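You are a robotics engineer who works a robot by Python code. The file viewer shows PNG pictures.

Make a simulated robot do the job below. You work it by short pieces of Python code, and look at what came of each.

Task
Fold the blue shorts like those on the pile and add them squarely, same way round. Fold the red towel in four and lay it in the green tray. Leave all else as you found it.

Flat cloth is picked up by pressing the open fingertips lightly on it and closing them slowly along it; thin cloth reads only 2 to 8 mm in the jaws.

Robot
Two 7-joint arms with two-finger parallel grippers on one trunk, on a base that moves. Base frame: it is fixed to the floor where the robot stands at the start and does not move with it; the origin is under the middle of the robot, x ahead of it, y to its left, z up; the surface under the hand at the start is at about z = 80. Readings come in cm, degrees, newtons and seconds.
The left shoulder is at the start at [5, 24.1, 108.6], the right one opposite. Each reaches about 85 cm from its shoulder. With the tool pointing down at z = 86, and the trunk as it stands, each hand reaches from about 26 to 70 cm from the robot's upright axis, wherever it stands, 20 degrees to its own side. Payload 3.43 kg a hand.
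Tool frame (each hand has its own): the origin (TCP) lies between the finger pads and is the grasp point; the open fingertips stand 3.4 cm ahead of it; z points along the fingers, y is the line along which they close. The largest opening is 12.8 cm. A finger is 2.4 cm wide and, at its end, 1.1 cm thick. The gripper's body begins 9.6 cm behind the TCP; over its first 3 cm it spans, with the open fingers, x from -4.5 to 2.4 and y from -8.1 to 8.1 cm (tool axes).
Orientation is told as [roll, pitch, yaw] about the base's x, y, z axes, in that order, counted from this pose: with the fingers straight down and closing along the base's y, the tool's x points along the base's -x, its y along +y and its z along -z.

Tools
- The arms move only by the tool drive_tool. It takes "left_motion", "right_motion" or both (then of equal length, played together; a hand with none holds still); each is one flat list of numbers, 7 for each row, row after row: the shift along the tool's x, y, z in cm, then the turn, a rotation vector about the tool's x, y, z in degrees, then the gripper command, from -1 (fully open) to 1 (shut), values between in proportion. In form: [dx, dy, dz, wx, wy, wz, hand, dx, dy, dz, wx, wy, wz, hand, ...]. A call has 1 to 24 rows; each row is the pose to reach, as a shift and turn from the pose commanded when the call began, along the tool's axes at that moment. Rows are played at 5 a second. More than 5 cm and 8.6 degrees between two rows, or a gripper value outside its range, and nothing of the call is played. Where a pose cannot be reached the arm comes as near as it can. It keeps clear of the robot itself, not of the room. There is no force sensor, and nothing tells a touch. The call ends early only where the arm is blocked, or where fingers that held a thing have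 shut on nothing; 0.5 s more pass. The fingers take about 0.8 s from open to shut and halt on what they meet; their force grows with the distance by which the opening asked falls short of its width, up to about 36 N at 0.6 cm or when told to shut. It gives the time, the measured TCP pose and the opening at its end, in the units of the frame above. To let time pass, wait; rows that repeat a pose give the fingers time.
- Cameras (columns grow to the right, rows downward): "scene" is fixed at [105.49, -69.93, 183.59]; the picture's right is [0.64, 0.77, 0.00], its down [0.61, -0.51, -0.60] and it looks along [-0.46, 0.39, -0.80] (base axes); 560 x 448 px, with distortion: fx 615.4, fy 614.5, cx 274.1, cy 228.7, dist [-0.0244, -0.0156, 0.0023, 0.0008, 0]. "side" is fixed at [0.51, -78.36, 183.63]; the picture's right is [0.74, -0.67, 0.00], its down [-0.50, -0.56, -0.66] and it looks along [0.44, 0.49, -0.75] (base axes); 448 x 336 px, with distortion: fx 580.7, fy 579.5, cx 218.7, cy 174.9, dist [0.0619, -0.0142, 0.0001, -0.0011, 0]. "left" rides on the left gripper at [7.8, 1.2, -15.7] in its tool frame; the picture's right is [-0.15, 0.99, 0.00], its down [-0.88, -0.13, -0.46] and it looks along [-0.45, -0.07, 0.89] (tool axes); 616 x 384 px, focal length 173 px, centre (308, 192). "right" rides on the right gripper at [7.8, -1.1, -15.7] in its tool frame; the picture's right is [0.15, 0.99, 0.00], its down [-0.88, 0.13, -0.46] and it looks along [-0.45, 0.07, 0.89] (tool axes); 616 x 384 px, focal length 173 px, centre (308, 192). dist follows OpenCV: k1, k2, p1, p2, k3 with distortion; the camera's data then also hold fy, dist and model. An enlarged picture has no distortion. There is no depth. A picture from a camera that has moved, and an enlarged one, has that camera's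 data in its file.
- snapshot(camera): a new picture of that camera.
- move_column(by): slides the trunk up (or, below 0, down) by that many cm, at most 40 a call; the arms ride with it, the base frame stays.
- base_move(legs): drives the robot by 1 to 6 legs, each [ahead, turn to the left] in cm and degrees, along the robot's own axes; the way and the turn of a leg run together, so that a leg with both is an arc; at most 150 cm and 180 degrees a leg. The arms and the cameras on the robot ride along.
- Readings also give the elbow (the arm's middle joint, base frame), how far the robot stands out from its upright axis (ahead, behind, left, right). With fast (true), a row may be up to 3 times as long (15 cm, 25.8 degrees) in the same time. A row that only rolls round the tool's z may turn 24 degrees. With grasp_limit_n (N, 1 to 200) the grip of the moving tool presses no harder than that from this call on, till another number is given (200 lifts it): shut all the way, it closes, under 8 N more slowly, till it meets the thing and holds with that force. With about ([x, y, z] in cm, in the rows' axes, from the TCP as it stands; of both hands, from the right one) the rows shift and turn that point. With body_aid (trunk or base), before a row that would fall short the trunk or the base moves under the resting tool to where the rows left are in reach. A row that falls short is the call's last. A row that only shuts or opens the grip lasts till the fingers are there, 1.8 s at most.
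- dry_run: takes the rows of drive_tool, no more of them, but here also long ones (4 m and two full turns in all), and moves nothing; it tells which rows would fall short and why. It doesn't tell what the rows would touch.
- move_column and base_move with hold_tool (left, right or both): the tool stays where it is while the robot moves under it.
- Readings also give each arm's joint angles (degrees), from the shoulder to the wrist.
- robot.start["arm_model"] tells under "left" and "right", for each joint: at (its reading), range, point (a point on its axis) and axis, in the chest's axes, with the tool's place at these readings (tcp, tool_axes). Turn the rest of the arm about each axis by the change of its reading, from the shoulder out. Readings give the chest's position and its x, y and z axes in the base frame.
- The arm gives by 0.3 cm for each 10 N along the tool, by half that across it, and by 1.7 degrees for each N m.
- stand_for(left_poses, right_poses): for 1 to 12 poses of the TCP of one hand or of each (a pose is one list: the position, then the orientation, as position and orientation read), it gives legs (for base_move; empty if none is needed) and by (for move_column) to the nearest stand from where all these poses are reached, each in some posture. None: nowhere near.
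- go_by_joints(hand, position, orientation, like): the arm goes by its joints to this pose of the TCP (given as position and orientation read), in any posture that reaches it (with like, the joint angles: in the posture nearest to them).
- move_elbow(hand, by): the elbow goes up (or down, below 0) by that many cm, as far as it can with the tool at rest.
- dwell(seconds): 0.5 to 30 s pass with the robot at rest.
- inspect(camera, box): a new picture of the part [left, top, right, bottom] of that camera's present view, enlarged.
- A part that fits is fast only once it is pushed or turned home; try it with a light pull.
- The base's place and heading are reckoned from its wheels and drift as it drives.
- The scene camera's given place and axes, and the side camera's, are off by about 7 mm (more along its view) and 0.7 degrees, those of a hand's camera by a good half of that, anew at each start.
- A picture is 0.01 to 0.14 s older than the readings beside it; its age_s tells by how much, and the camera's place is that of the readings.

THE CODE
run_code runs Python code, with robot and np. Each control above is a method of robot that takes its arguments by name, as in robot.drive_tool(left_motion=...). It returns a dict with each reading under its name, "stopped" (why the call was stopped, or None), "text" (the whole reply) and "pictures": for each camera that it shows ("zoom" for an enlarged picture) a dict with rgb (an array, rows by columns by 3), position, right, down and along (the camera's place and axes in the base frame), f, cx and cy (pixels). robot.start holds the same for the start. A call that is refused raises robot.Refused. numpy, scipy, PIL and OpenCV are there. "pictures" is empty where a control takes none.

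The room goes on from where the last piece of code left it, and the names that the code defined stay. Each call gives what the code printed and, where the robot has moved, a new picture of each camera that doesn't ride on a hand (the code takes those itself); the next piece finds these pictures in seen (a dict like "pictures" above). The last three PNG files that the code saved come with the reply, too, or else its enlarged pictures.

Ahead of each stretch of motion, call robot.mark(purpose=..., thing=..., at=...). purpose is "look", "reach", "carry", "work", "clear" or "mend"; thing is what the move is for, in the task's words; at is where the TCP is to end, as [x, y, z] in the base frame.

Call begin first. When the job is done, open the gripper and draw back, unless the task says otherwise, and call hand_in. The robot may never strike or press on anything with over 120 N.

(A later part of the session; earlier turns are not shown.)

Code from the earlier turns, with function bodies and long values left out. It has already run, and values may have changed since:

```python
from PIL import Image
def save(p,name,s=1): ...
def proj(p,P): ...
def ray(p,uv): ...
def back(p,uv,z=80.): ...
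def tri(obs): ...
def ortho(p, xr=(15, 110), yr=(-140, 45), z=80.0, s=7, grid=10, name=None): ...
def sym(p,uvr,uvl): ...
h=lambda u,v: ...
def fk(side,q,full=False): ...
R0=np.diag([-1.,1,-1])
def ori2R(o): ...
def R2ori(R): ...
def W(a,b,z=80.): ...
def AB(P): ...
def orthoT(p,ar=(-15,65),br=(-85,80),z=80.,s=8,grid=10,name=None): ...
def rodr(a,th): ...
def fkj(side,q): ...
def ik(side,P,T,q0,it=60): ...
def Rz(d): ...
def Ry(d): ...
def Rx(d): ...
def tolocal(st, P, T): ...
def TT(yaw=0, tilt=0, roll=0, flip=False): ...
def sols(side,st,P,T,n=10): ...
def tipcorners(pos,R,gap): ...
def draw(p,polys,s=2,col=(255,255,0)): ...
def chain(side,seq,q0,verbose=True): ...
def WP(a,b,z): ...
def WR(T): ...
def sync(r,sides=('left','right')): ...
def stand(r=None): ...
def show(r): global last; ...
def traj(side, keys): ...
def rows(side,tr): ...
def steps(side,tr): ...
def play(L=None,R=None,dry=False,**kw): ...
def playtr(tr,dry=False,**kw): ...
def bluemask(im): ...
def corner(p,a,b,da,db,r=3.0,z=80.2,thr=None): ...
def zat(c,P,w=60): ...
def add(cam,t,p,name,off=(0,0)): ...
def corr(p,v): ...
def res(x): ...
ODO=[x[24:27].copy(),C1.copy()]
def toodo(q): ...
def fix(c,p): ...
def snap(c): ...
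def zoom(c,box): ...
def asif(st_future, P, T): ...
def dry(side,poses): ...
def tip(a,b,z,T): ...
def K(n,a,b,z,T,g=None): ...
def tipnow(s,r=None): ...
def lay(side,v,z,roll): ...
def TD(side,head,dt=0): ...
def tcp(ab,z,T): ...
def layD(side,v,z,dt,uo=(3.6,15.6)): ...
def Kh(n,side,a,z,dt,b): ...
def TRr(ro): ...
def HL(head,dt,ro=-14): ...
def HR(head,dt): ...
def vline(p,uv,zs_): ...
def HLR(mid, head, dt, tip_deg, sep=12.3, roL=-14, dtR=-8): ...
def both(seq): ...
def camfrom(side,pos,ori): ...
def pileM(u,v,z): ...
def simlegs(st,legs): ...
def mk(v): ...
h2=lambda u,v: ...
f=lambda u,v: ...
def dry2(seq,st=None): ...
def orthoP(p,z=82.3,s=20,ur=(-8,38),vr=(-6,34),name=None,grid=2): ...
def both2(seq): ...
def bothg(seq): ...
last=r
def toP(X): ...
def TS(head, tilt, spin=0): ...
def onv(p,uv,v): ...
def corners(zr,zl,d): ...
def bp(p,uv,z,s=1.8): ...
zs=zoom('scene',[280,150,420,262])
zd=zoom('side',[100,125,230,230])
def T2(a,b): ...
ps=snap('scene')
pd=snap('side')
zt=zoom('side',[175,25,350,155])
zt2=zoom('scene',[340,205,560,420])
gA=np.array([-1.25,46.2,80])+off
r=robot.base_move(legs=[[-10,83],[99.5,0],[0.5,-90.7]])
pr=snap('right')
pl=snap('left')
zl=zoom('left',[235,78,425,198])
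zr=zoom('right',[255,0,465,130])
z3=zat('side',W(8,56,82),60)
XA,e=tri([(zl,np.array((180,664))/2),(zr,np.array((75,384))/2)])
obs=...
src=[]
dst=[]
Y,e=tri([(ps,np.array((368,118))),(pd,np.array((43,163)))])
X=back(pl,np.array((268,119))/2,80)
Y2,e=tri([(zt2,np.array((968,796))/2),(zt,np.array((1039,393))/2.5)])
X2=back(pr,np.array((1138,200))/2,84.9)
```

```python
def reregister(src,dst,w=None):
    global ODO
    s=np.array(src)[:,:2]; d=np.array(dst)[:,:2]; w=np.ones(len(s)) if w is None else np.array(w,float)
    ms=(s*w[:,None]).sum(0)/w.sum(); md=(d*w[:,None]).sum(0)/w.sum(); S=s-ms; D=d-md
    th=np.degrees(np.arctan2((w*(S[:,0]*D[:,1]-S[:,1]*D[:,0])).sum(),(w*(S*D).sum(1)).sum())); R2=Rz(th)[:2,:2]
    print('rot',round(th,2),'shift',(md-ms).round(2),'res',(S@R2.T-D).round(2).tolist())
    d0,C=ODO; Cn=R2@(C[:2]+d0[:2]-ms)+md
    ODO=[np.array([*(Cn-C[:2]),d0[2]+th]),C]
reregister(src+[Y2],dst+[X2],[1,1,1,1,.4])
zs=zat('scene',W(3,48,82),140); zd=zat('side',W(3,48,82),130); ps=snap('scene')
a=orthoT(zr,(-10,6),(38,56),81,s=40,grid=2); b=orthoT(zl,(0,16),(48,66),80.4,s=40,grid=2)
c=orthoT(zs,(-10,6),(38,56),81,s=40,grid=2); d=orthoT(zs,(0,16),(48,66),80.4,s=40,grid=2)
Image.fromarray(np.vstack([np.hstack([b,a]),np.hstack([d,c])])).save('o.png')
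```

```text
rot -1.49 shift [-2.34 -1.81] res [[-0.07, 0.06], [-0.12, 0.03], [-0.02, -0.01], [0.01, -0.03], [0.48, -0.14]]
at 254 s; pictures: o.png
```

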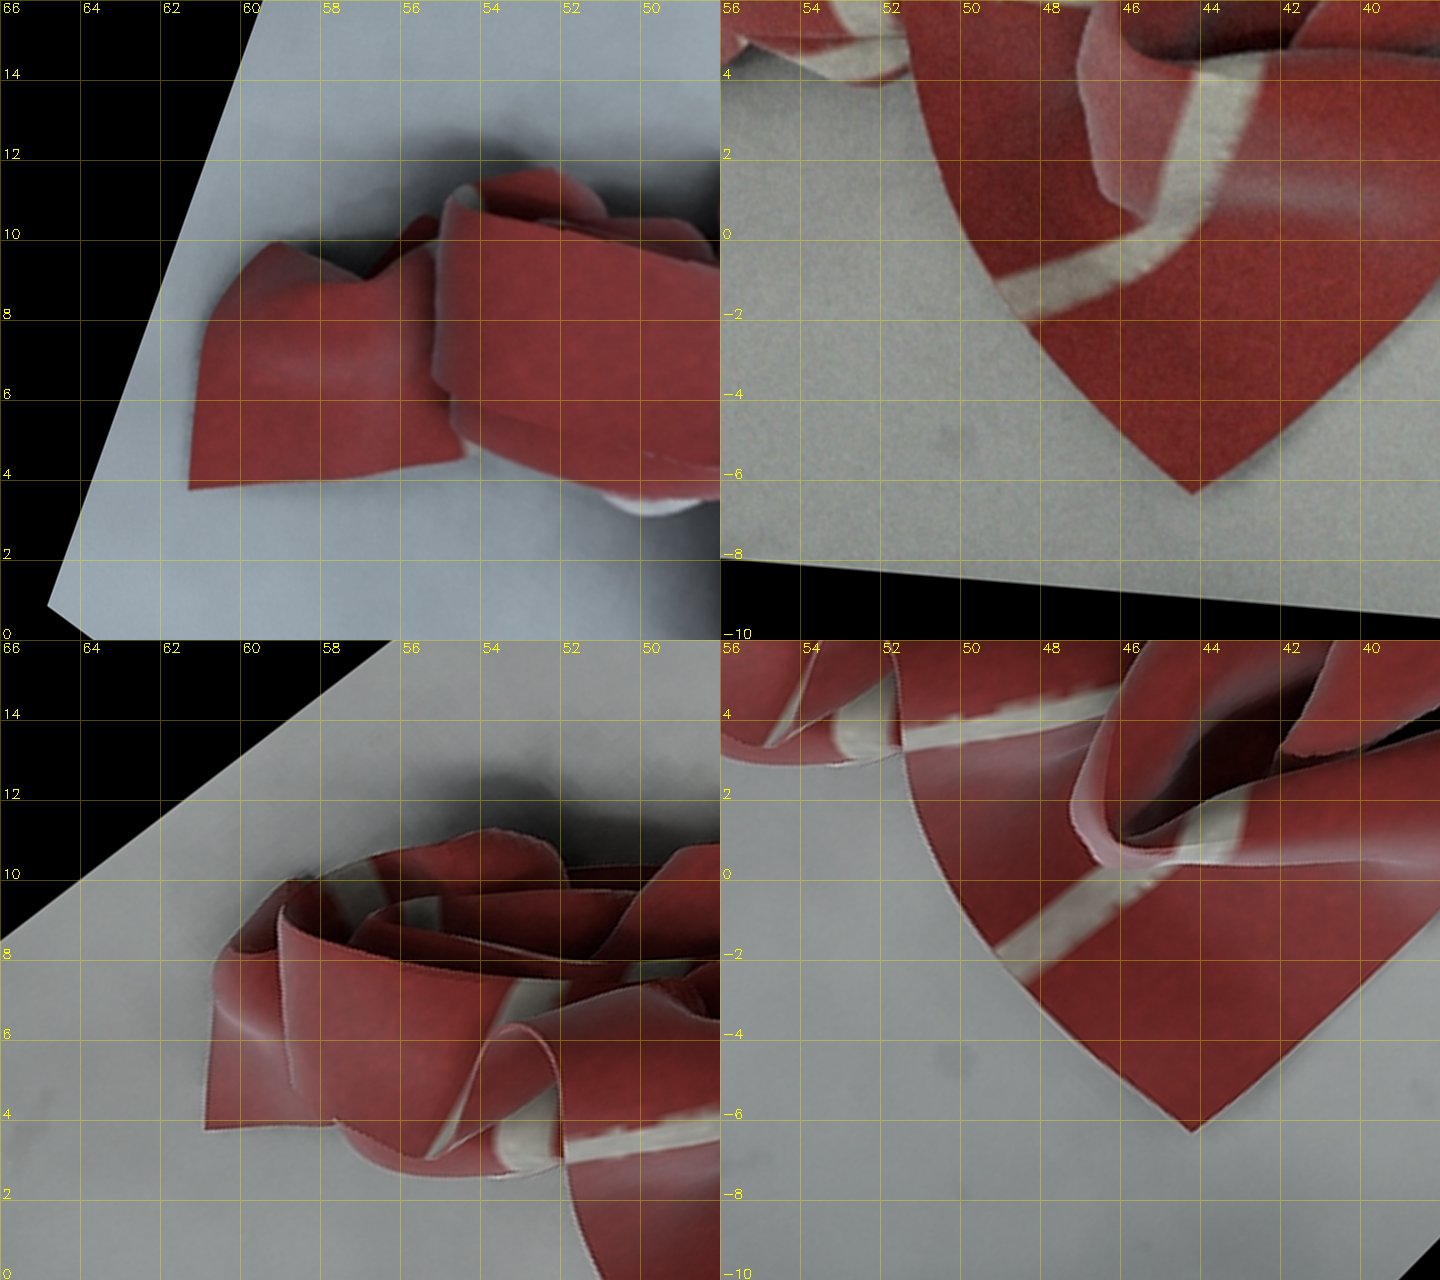

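```python
def TV(head,tilt=0,roll=0):
    # camera on the 'head' side; tilt>0: fingers point toward head; roll>0: the finger on the left (head+90) is lower
    return Rz(head)@Rx(-roll)@Ry(-tilt)@R0@Rz(180)
print((TV(0,0,5)@np.array([0,1,0])).round(3),(TV(0,0,5)@np.array([0,0,1])).round(3))
A_=np.array([-6.3,44.2]); eL=np.array([np.cos(np.radians(44)),np.sin(np.radians(44))]); nA=np.array([eL[1],-eL[0]])
gA=A_+2.3*eL+1.5*nA
Rk=[K(10,-2,35,96,TV(5,6),3.0),K(8,*gA,86,TV(-46),3.0)]
Lk=[K(14,6,67,92,TV(3.5),2.8)]
play(L=Lk,R=Rk,dry=True)
chain('right',[(stand(),(-2,35,96),TV(5,6)),(stand(),(*gA,86),TV(-46)),(stand(),(*gA,80),TV(-46))],last['right_joint angles'])
```

```text
[ 0.    -0.996  0.087] [ 0.    -0.087 -0.996]
rows 18 {'left': (np.float64(0.8), np.float64(5.6)), 'right': (np.float64(2.0), np.float64(7.6))}
every row is in reach
right -0.5 [-2 35 96] loc [ 35. -12. -27.] err 0.0 [  86.   39.  -93.  129. -102.   87.   85.] elb [ 30. -42.  -2.] wr [ 32. -12.  -3.] d 29.9
right -0.5 [-4. 45. 86.] loc [ 33.  -2. -37.] err 0.0 [  71.   18.  -96.  111. -111.   85.  140.] elb [ 33. -32. -10.] wr [ 33.  -2. -13.] d 37.9
right -0.5 [-4. 45. 80.] loc [ 33.  -2. -43.] err 0.0 [  66.   17. -101.  105. -118.   80.  138.] elb [ 32. -31. -13.] wr [ 33.  -2. -19.] d 40.4
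at 254 s; pictures: scene, side
```

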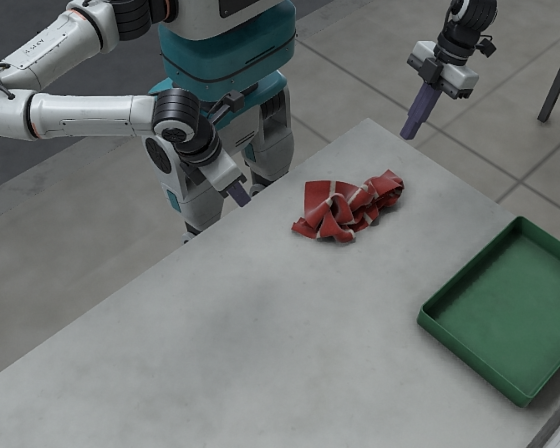

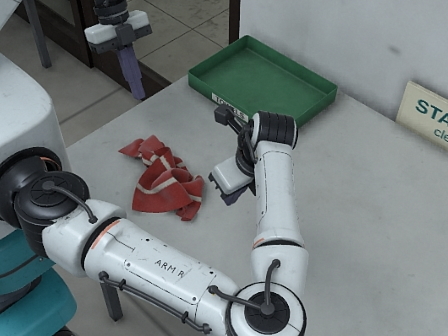

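```python
Rk=[K(10,-2,35,96,TV(5,6),3.0),K(8,*gA,85,TV(-46),3.0),K(6,*gA,79.95,TV(-46),3.0)]
robot.mark(purpose='reach',thing='red towel',at=[float(x) for x in Rk[-1][1]])
r=play(L=Lk,R=Rk)
zr=zat('right',W(*gA,80),170); save(zr,'r.png',1.8)
zl=zat('left',W(5,55,81),230); save(zl,'l.png',1.8); print(tipnow('right'))
```

```text
rows 24 {'left': (np.float64(0.8), np.float64(5.6)), 'right': (np.float64(2.3), np.float64(7.6))}
t 258.9 stopped None stand [-36.4  47.   -0.5 122.7]
  left ab [ 5.96 66.94 95.43] ori [-0.3, 0.1, -173.7] gap 2.88 q [113.5, 42.0, -126.5, 111.7, -80.5, 65.6, 66.0] err [-0.04 -0.06  0.03]
  right ab [-3.59 44.7  83.57] ori [-0.1, -0.1, 136.9] gap 2.97 q [72.1, 17.1, -101.5, 108.4, -111.9, 79.9, 140.4] err [ 0.02 -0.02  0.22]
[-3.59 44.71 80.17]
at 259 s; pictures: scene, side, r.png, l.png
```

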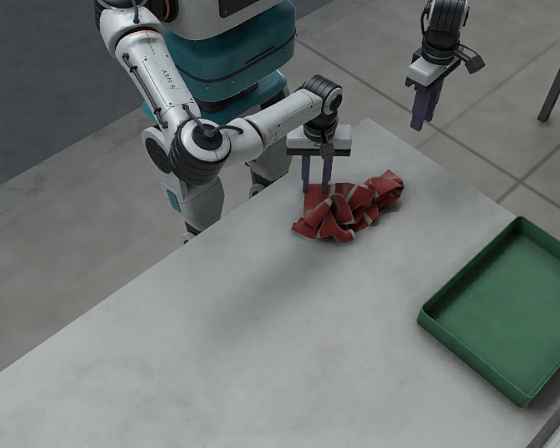

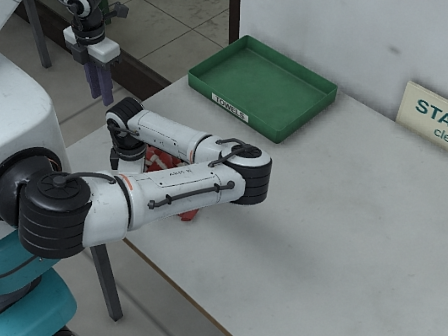

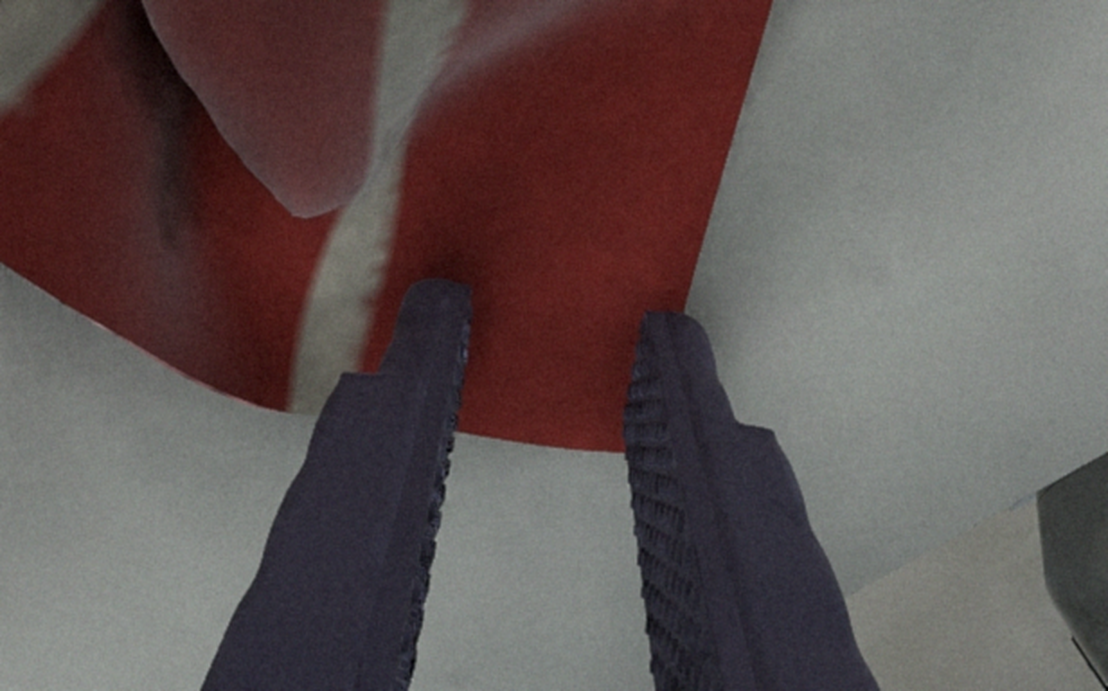

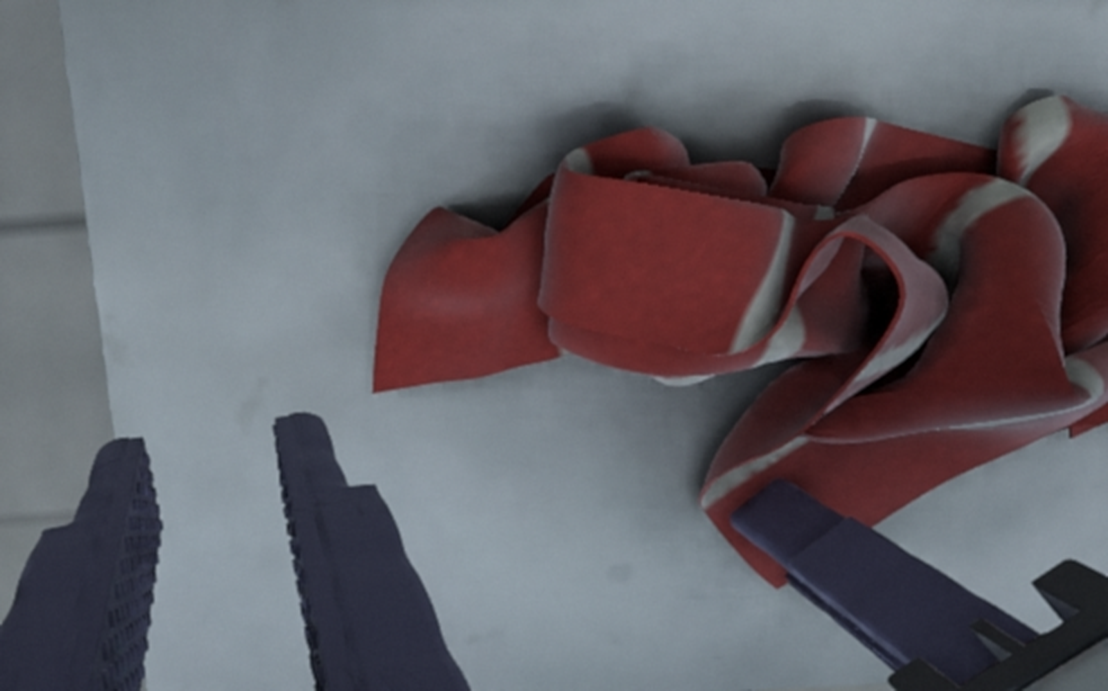

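```python
g1=gA+0.8*eL; g2=gA+1.3*eL
r=play(R=[K(4,*g1,79.93,TV(-46),1.3),K(2,*g2,79.95,TV(-46),0),K(2,*g2,80.0,TV(-46),0)])
zr=zat('right',W(*gA,80),170); save(zr,'r.png',1.8)
zl=zat('left',W(0,48,81),150); save(zl,'l.png',1.8); print(tipnow('right'))
```

```text
rows 8 {'right': (np.float64(0.3), np.float64(0.0))}
t 260.6 stopped None stand [-36.4  47.   -0.5 122.7]
  left ab [ 5.96 66.93 95.44] ori [-0.3, 0.1, -173.7] gap 2.88 q [113.5, 42.0, -126.5, 111.7, -80.5, 65.6, 65.9] err [-0.04 -0.07  0.04]
  right ab [-2.76 45.57 83.58] ori [-0.1, 0.0, 137.1] gap 0.16 q [72.2, 15.4, -101.0, 105.7, -111.1, 80.0, 139.1] err [-0.09 -0.06  0.18]
[-2.75 45.57 80.18]
at 261 s; pictures: scene, side, r.png, l.png
```

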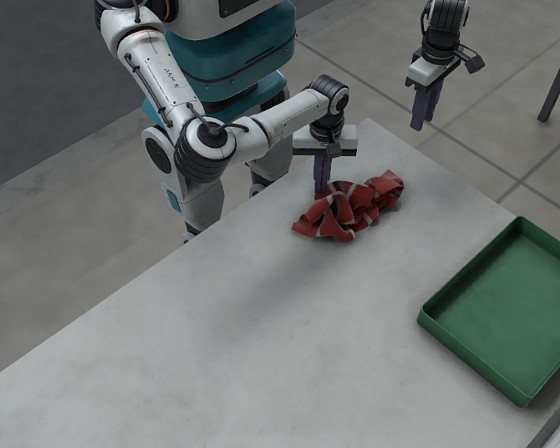

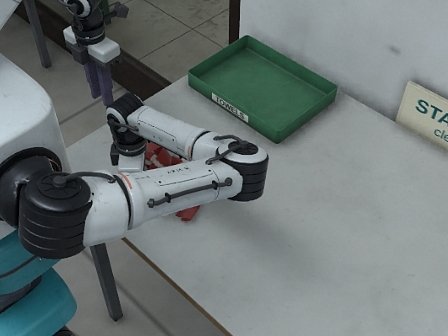

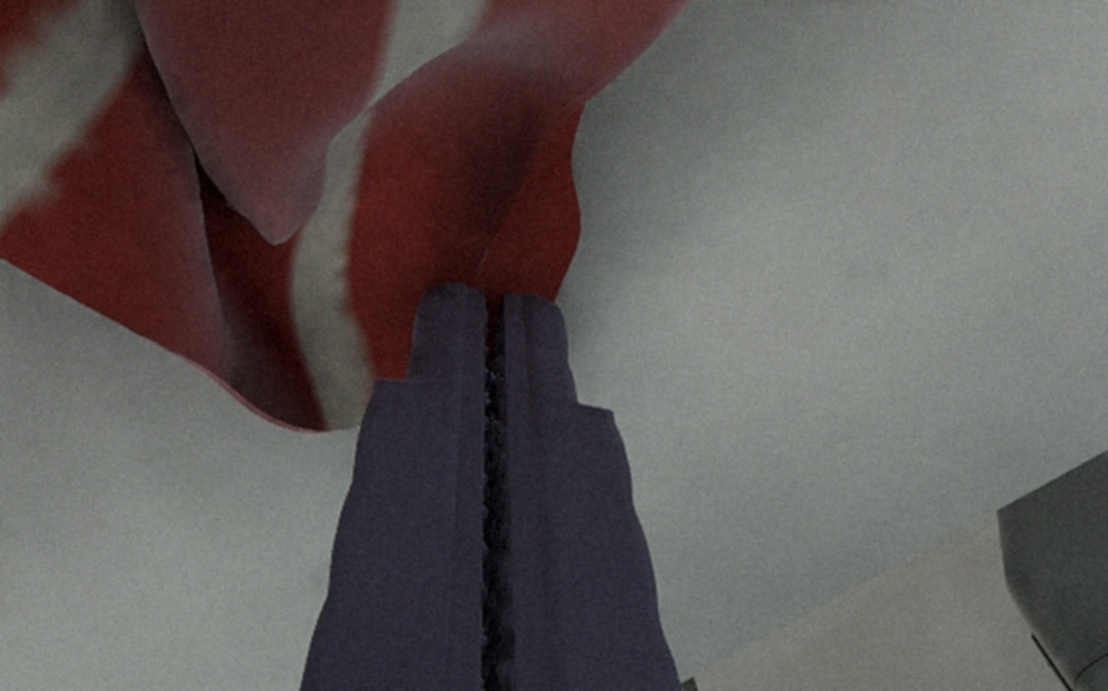

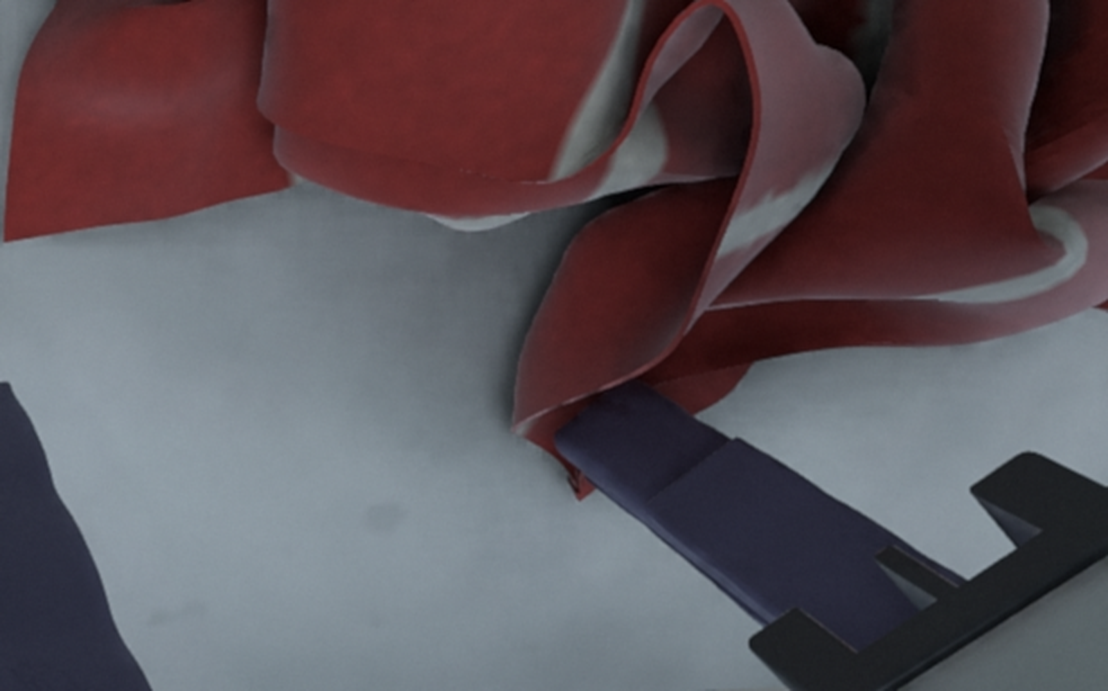

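```python
gB=np.array([5.35,58.95])
Rk=[K(3,-2.9,44.6,83.5,TV(-44),0),K(6,-1.5,38.5,88.5,TV(-25),0)]
Lk=[K(3,6,66,91,TV(3.5),2.8),K(8,5.35,59.4,84.5,TV(3.5),2.8)]
robot.mark(purpose='reach',thing='red towel',at=[float(x) for x in W(*gB,83.4)])
r=play(L=Lk,R=Rk)
zr=zat('right',W(*tipnow('right')),260); save(zr,'r.png',1.8)
zl=zat('left',W(5,58,81),150); save(zl,'l.png',1.8)
orthoT(zl,(0,14),(50,66),80.3,s=45,grid=2,name='o.png')
```

```text
rows 11 {'left': (np.float64(1.6), np.float64(0.0)), 'right': (np.float64(1.6), np.float64(3.2))}
t 263.3 stopped None stand [-36.4  47.   -0.5 122.7]
  left ab [ 5.31 59.36 87.88] ori [-0.4, 0.0, -173.7] gap 2.88 q [101.8, 27.1, -126.0, 105.9, -87.6, 58.3, 78.6] err [-0.03 -0.04 -0.02]
  right ab [-1.53 38.51 91.9 ] ori [0.2, -0.1, 157.9] gap 0.16 q [81.9, 29.7, -95.6, 117.9, -100.6, 85.0, 113.4] err [-0.03  0.01  0.  ]
at 263 s; pictures: scene, side, r.png, l.png, o.png
```

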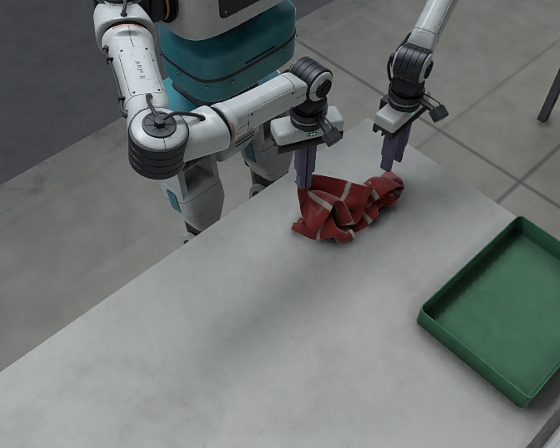

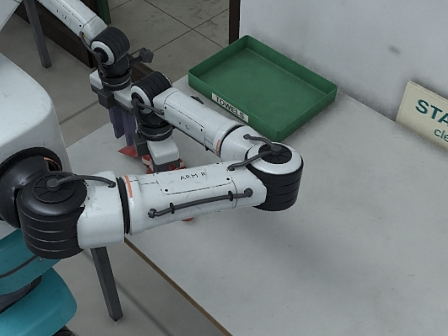

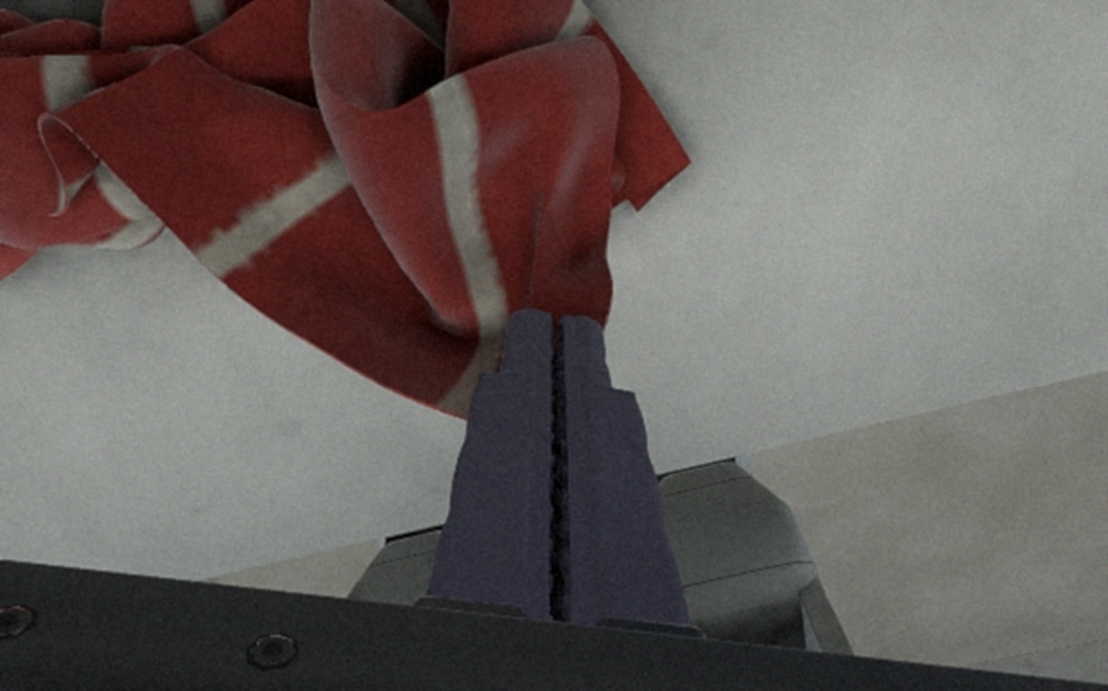

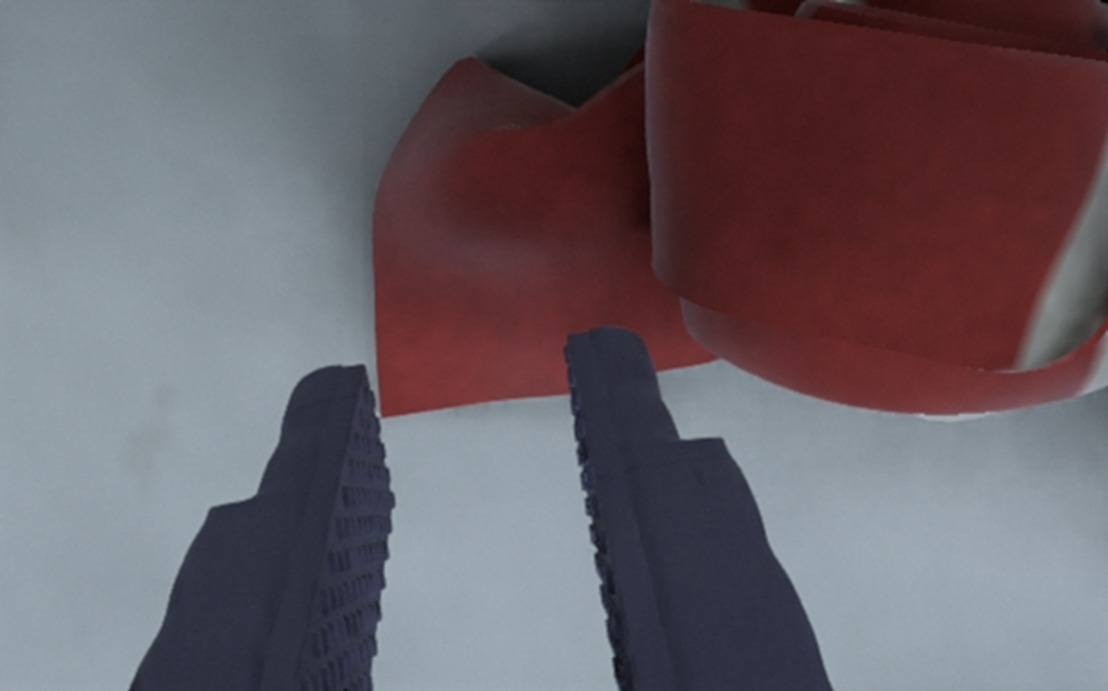

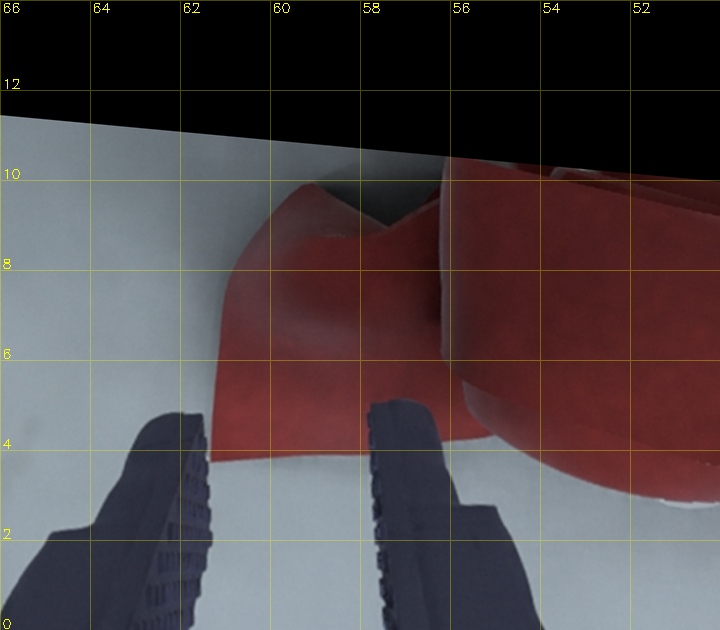

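```python
gB=np.array([5.35,58.9]); eB=np.array([0.06,-1.0]); TB=TV(3.5)
r=play(L=[K(6,*gB,79.92,TB,2.9),K(1,*gB,79.92,TB,2.9),K(4,*(gB+.75*eB),79.92,TB,1.3),K(2,*(gB+1.25*eB),79.95,TB,0),K(2,*(gB+1.25*eB),80.0,TB,0)])
zl=zat('left',W(5,58,81),150); save(zl,'l.png',1.8); print(tipnow('left'))
zs=zat('scene',W(3,50,82),130); save(zs,'s.png',1.8)
```

```text
rows 15 {'left': (np.float64(1.3), np.float64(0.0))}
t 266.6 stopped None stand [-36.4  47.   -0.5 122.6]
  left ab [ 5.57 57.69 83.77] ori [0.0, 0.3, -173.6] gap 0.0 q [95.6, 23.2, -126.2, 101.0, -91.6, 55.7, 80.7] err [0.14 0.05 0.37]
  right ab [-1.57 38.51 91.91] ori [0.1, -0.1, 157.9] gap 0.16 q [83.1, 29.6, -96.7, 117.9, -99.9, 84.0, 113.7] err [-0.07  0.01  0.01]
[ 5.58 57.69 80.37]
at 267 s; pictures: scene, side, l.png, s.png
```

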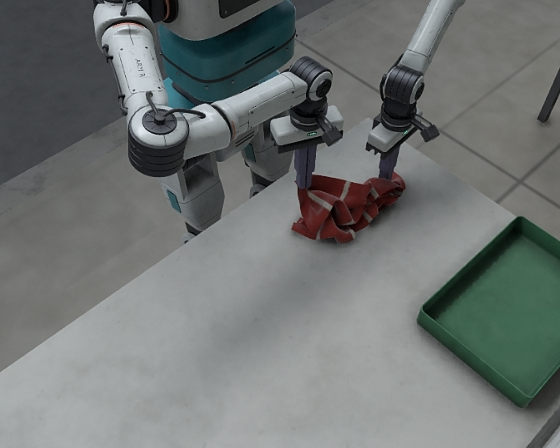

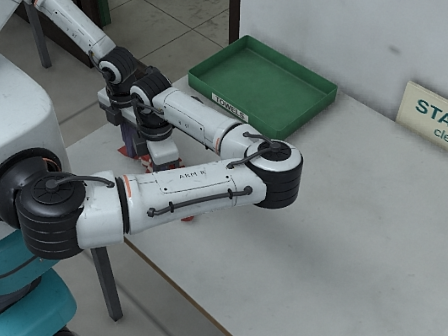

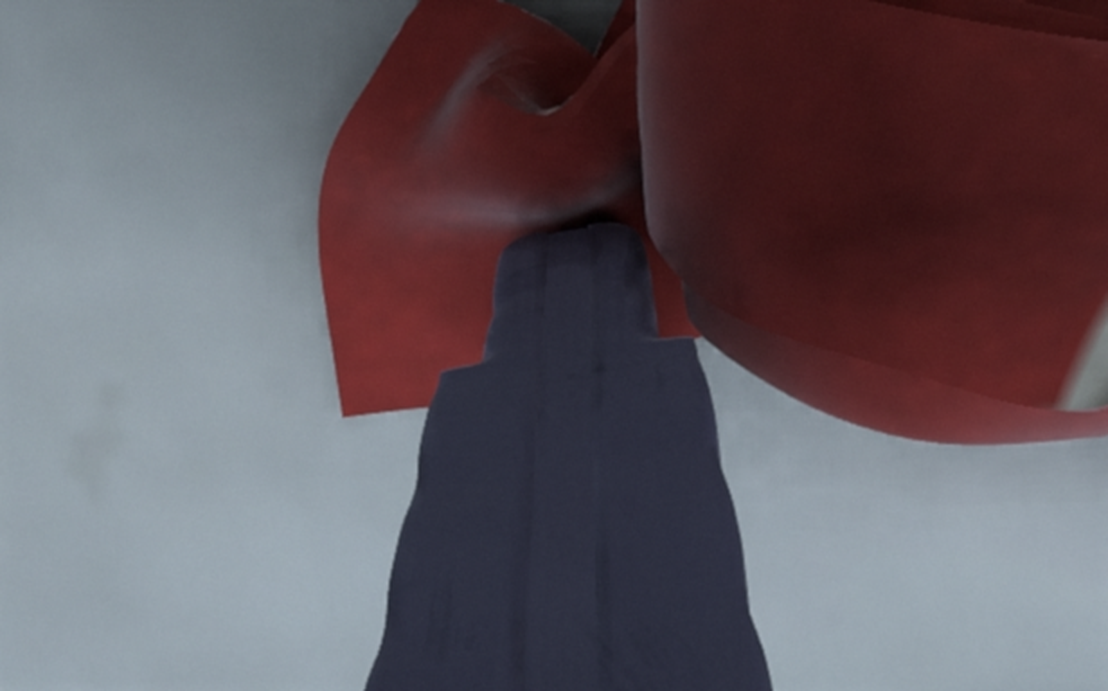

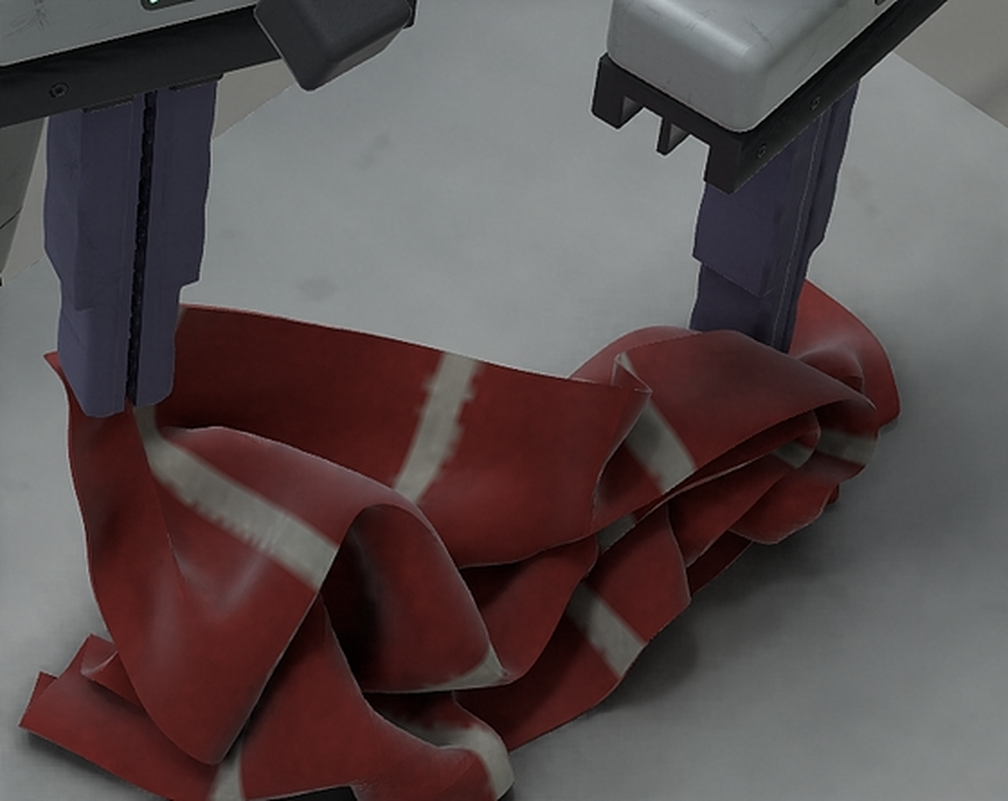

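```python
TB2=TV(3.5,15)
robot.mark(purpose='mend',thing='red towel',at=[float(x) for x in W(*gB,83.4)])
r=play(L=[K(3,5.3,58.3,82.6,TV(3.5,5),0),K(4,5.2,59.1,82.6,TB2,2.8)])
zl=zat('left',W(5,58,81),150); save(zl,'l.png',1.8); print(tipnow('left'))
orthoT(zl,(0,14),(50,66),80.3,s=45,grid=2,name='o.png')
zd=zat('side',W(4,59,81),50); save(zd,'d.png',2)
```

```text
rows 7 {'left': (np.float64(1.2), np.float64(2.5))}
t 268.4 stopped None stand [-36.4  47.   -0.5 122.7]
  left ab [ 4.32 59.05 85.86] ori [0.3, 14.9, -173.6] gap 2.81 q [98.0, 27.8, -127.8, 118.0, -117.8, 59.0, 104.3] err [-0.01 -0.   -0.02]
  right ab [-1.54 38.53 91.91] ori [0.2, -0.1, 157.9] gap 0.16 q [83.0, 29.6, -96.8, 117.9, -100.0, 83.9, 113.6] err [-0.04  0.03  0.01]
[ 5.19 59.08 82.57]
at 268 s; pictures: scene, side, l.png, o.png, d.png
```

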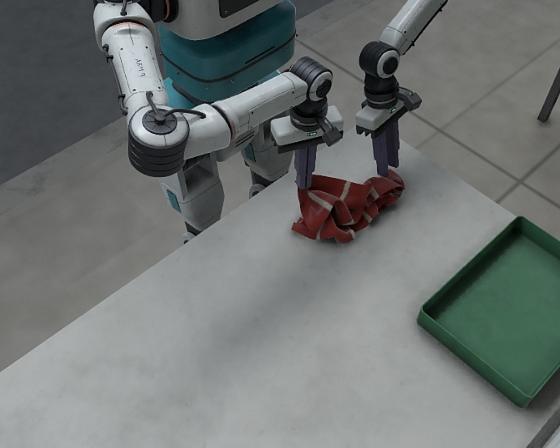

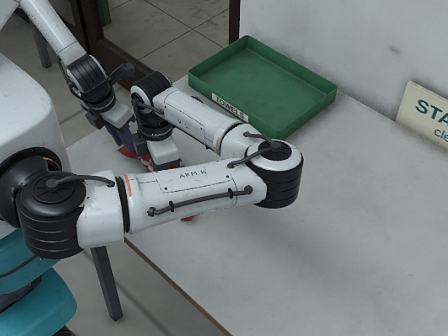

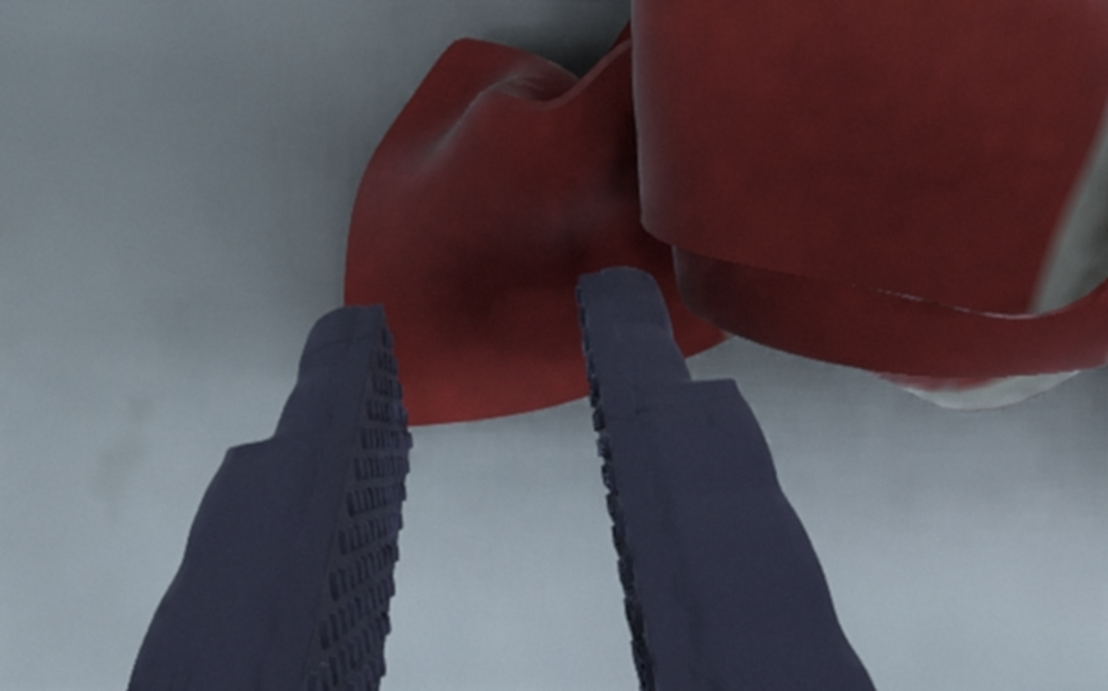

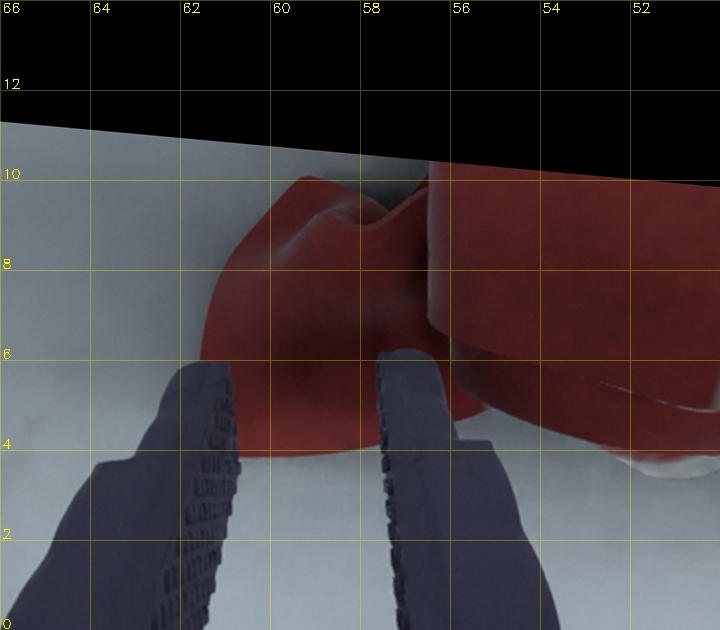

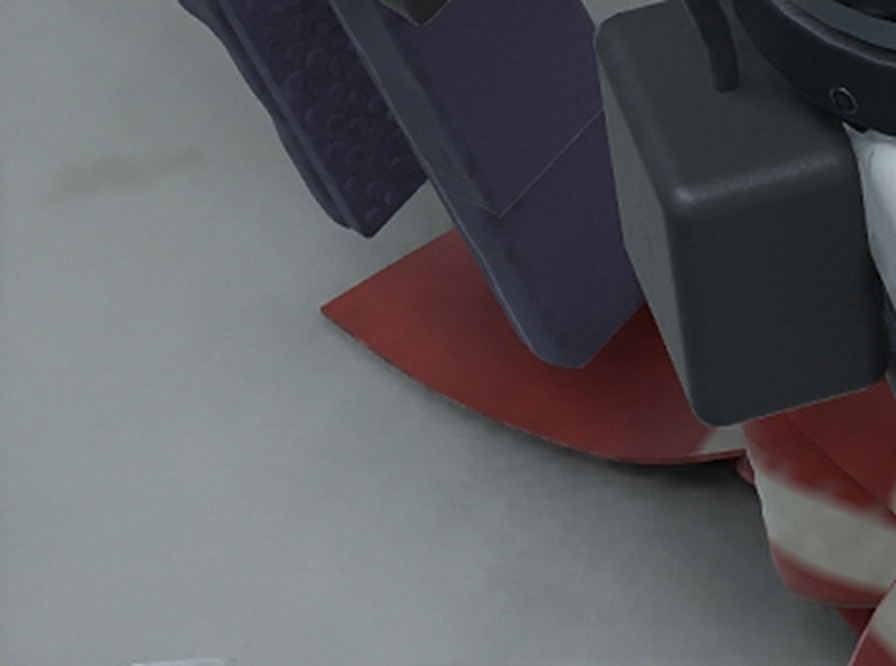

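```python
gB=np.array([5.6,59.3])
r=play(L=[K(4,*gB,80.2,TB2,2.8)])
zl=zat('left',W(5,58,81),150); save(zl,'l.png',1.8); print(tipnow('left'))
zd=zat('side',W(4,59,81),50); save(zd,'d.png',2)
```

```text
rows 4 {'left': (np.float64(0.6), np.float64(0.0))}
t 269.5 stopped None stand [-36.4  47.   -0.5 122.8]
  left ab [ 4.75 59.21 83.74] ori [0.2, 14.8, -173.6] gap 2.78 q [92.4, 28.8, -125.7, 115.1, -121.2, 60.0, 102.5] err [ 0.03 -0.03  0.26]
  right ab [-1.56 38.5  91.9 ] ori [0.1, -0.1, 157.9] gap 0.16 q [82.9, 29.6, -96.9, 117.8, -100.2, 83.9, 113.6] err [-0.06  0.    0.  ]
[ 5.61 59.25 80.45]
at 270 s; pictures: scene, side, l.png, d.png
```

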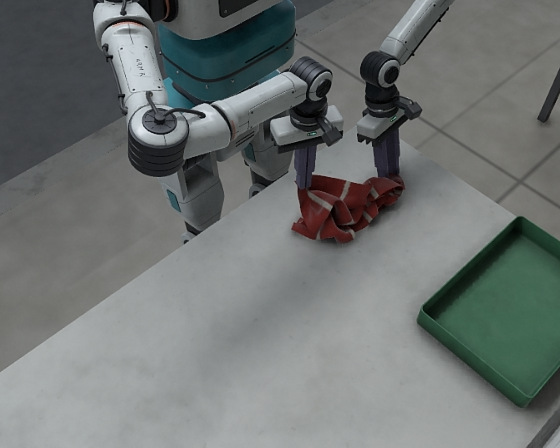

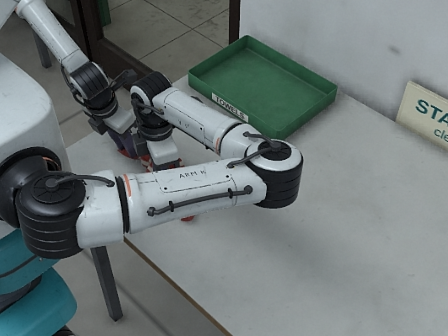

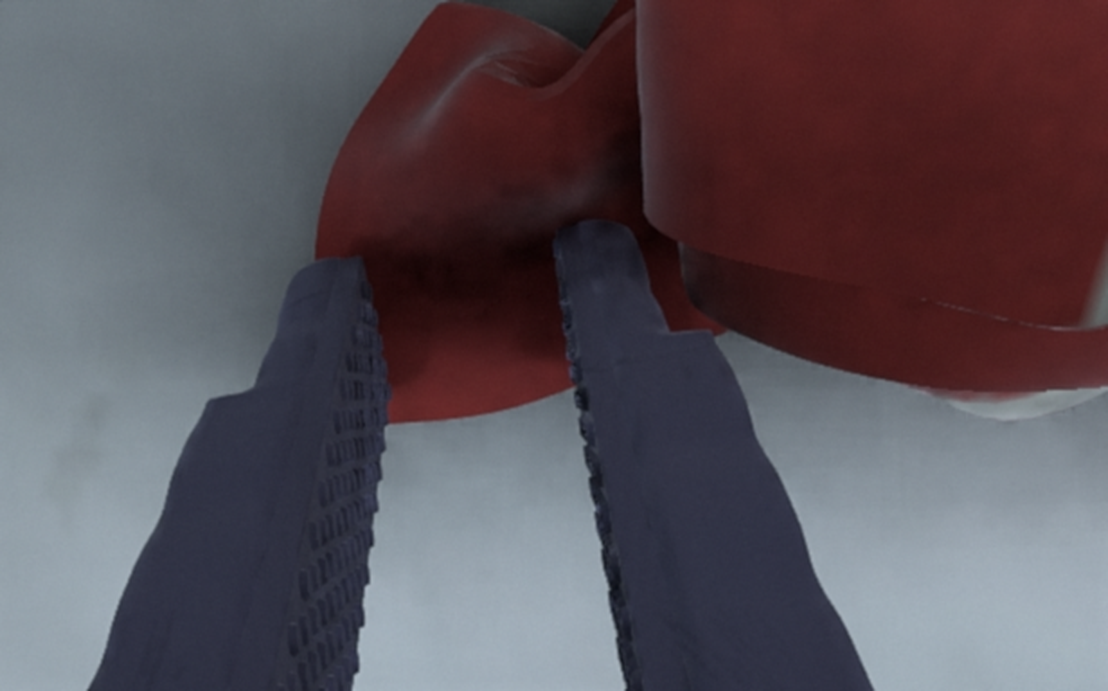

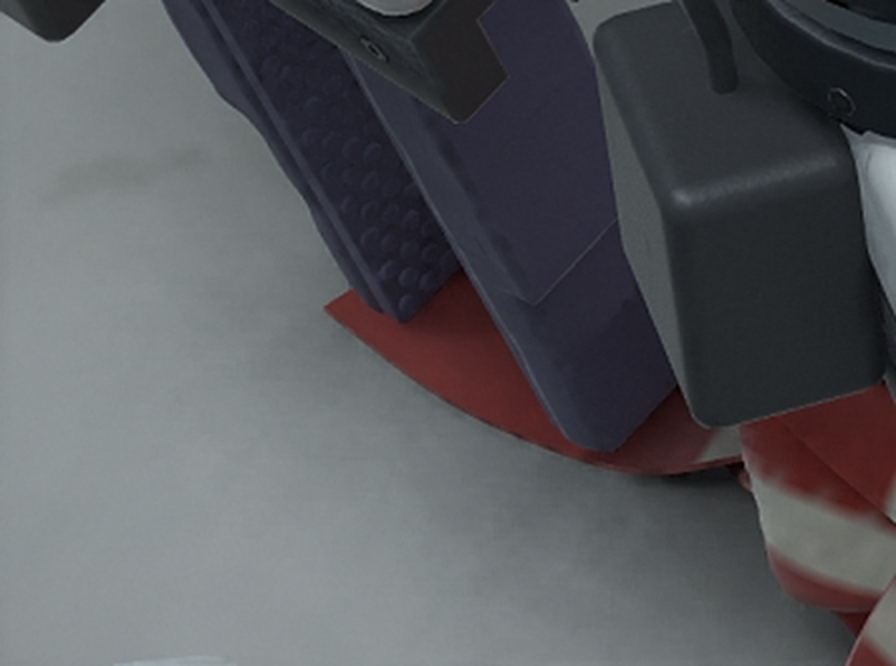

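```python
r=play(L=[K(4,*(gB+.6*eB),80.18,TB2,1.3),K(2,*(gB+1.0*eB),80.2,TB2,0),K(2,*(gB+1.0*eB),80.28,TB2,0)])
zl=zat('left',W(5,58,81),150); save(zl,'l.png',1.8); print(tipnow('left'))
zd=zat('side',W(4,59,81),50); save(zd,'d.png',2)
```

```text
rows 8 {'left': (np.float64(0.2), np.float64(0.0))}
t 271.2 stopped None stand [-36.4  47.   -0.5 122.8]
  left ab [ 4.84 58.32 83.76] ori [0.0, 15.2, -173.7] gap 0.23 q [91.9, 27.2, -124.9, 114.4, -121.3, 61.0, 103.4] err [0.05 0.07 0.2 ]
  right ab [-1.56 38.51 91.9 ] ori [0.2, -0.1, 157.9] gap 0.16 q [82.9, 29.6, -96.9, 117.8, -100.1, 83.9, 113.6] err [-0.06  0.01  0.  ]
[ 5.73 58.37 80.48]
at 271 s; pictures: scene, side, l.png, d.png
```

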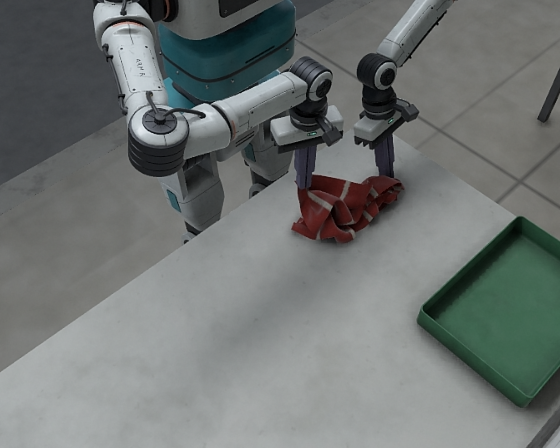

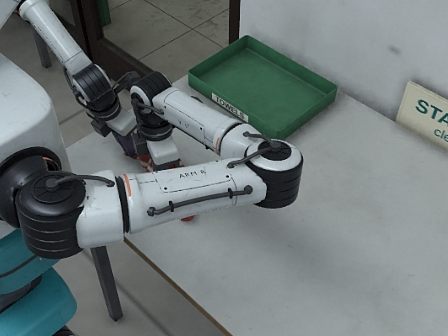

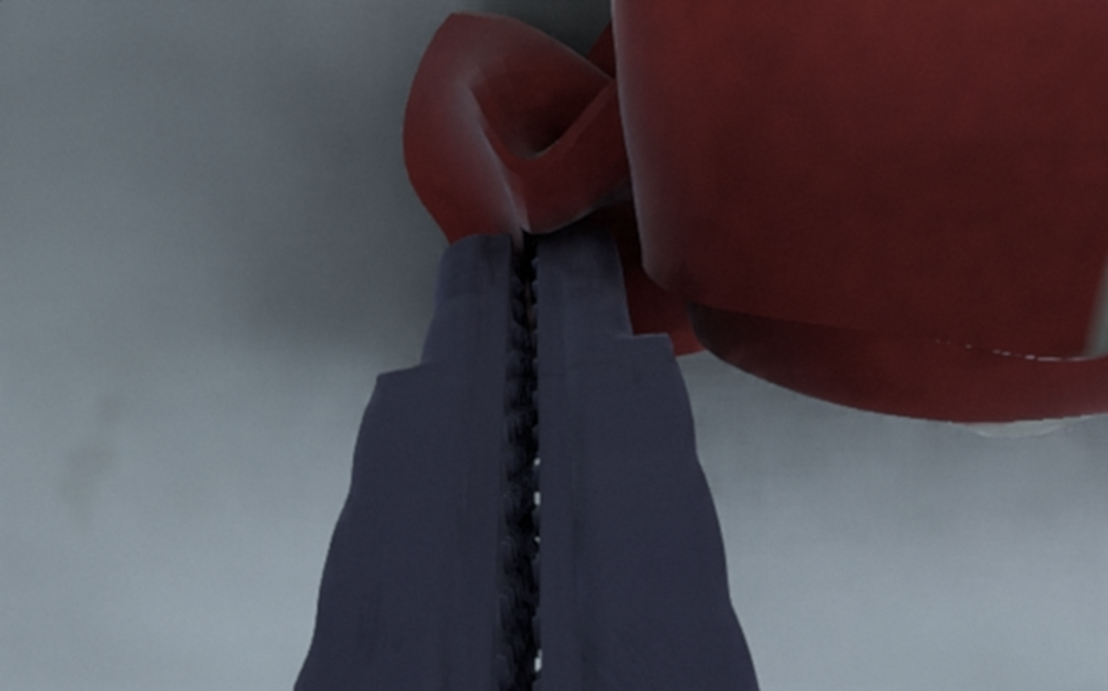

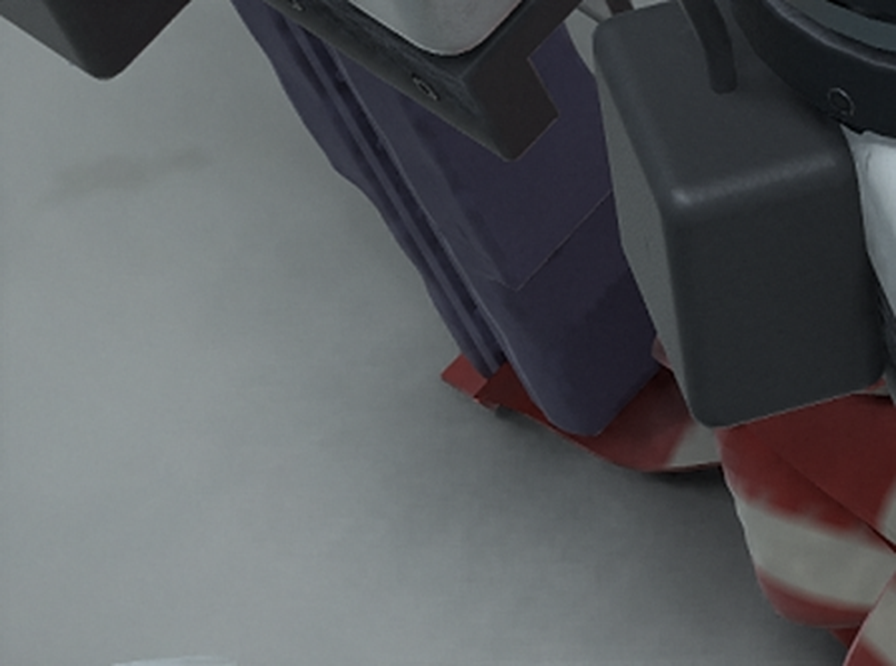

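```python
Rk=[K(6,0.5,32,99,TV(-10),0),K(12,4,23,118,TV(0,-4),0)]
Lk=[K(6,5,60,90,TV(2,10),0),K(12,4,59,118,TV(0,4),0)]
play(L=Lk,R=Rk,dry=True)
robot.mark(purpose='work',thing='red towel',at=[float(x) for x in W(4,41,121)])
r=play(L=Lk,R=Rk)
zs=zat('scene',W(4,41,103),330); save(zs,'s.png',2)
pl=snap('left'); pr=snap('right'); save(pl,'l.png',1.5); save(pr,'r.png',1.5)
```

```text
rows 18 {'left': (np.float64(2.8), np.float64(0.9)), 'right': (np.float64(2.2), np.float64(2.5))}
every row is in reach
rows 18 {'left': (np.float64(2.8), np.float64(0.9)), 'right': (np.float64(2.2), np.float64(2.5))}
t 275.3 stopped None stand [-36.4  47.   -0.5 122.6]
  left ab [  3.79  58.97 121.4 ] ori [0.1, 4.1, -176.7] gap 0.23 q [129.8, 33.2, -97.6, 101.2, -58.5, 96.3, 68.8] err [ 0.03 -0.03  0.01]
  right ab [  4.26  22.98 121.41] ori [0.1, -4.0, -177.0] gap 0.14 q [127.4, 45.8, -99.1, 96.1, -58.8, 107.4, 52.2] err [ 0.02 -0.02  0.02]
at 278 s; pictures: scene, side, s.png, l.png, r.png
```

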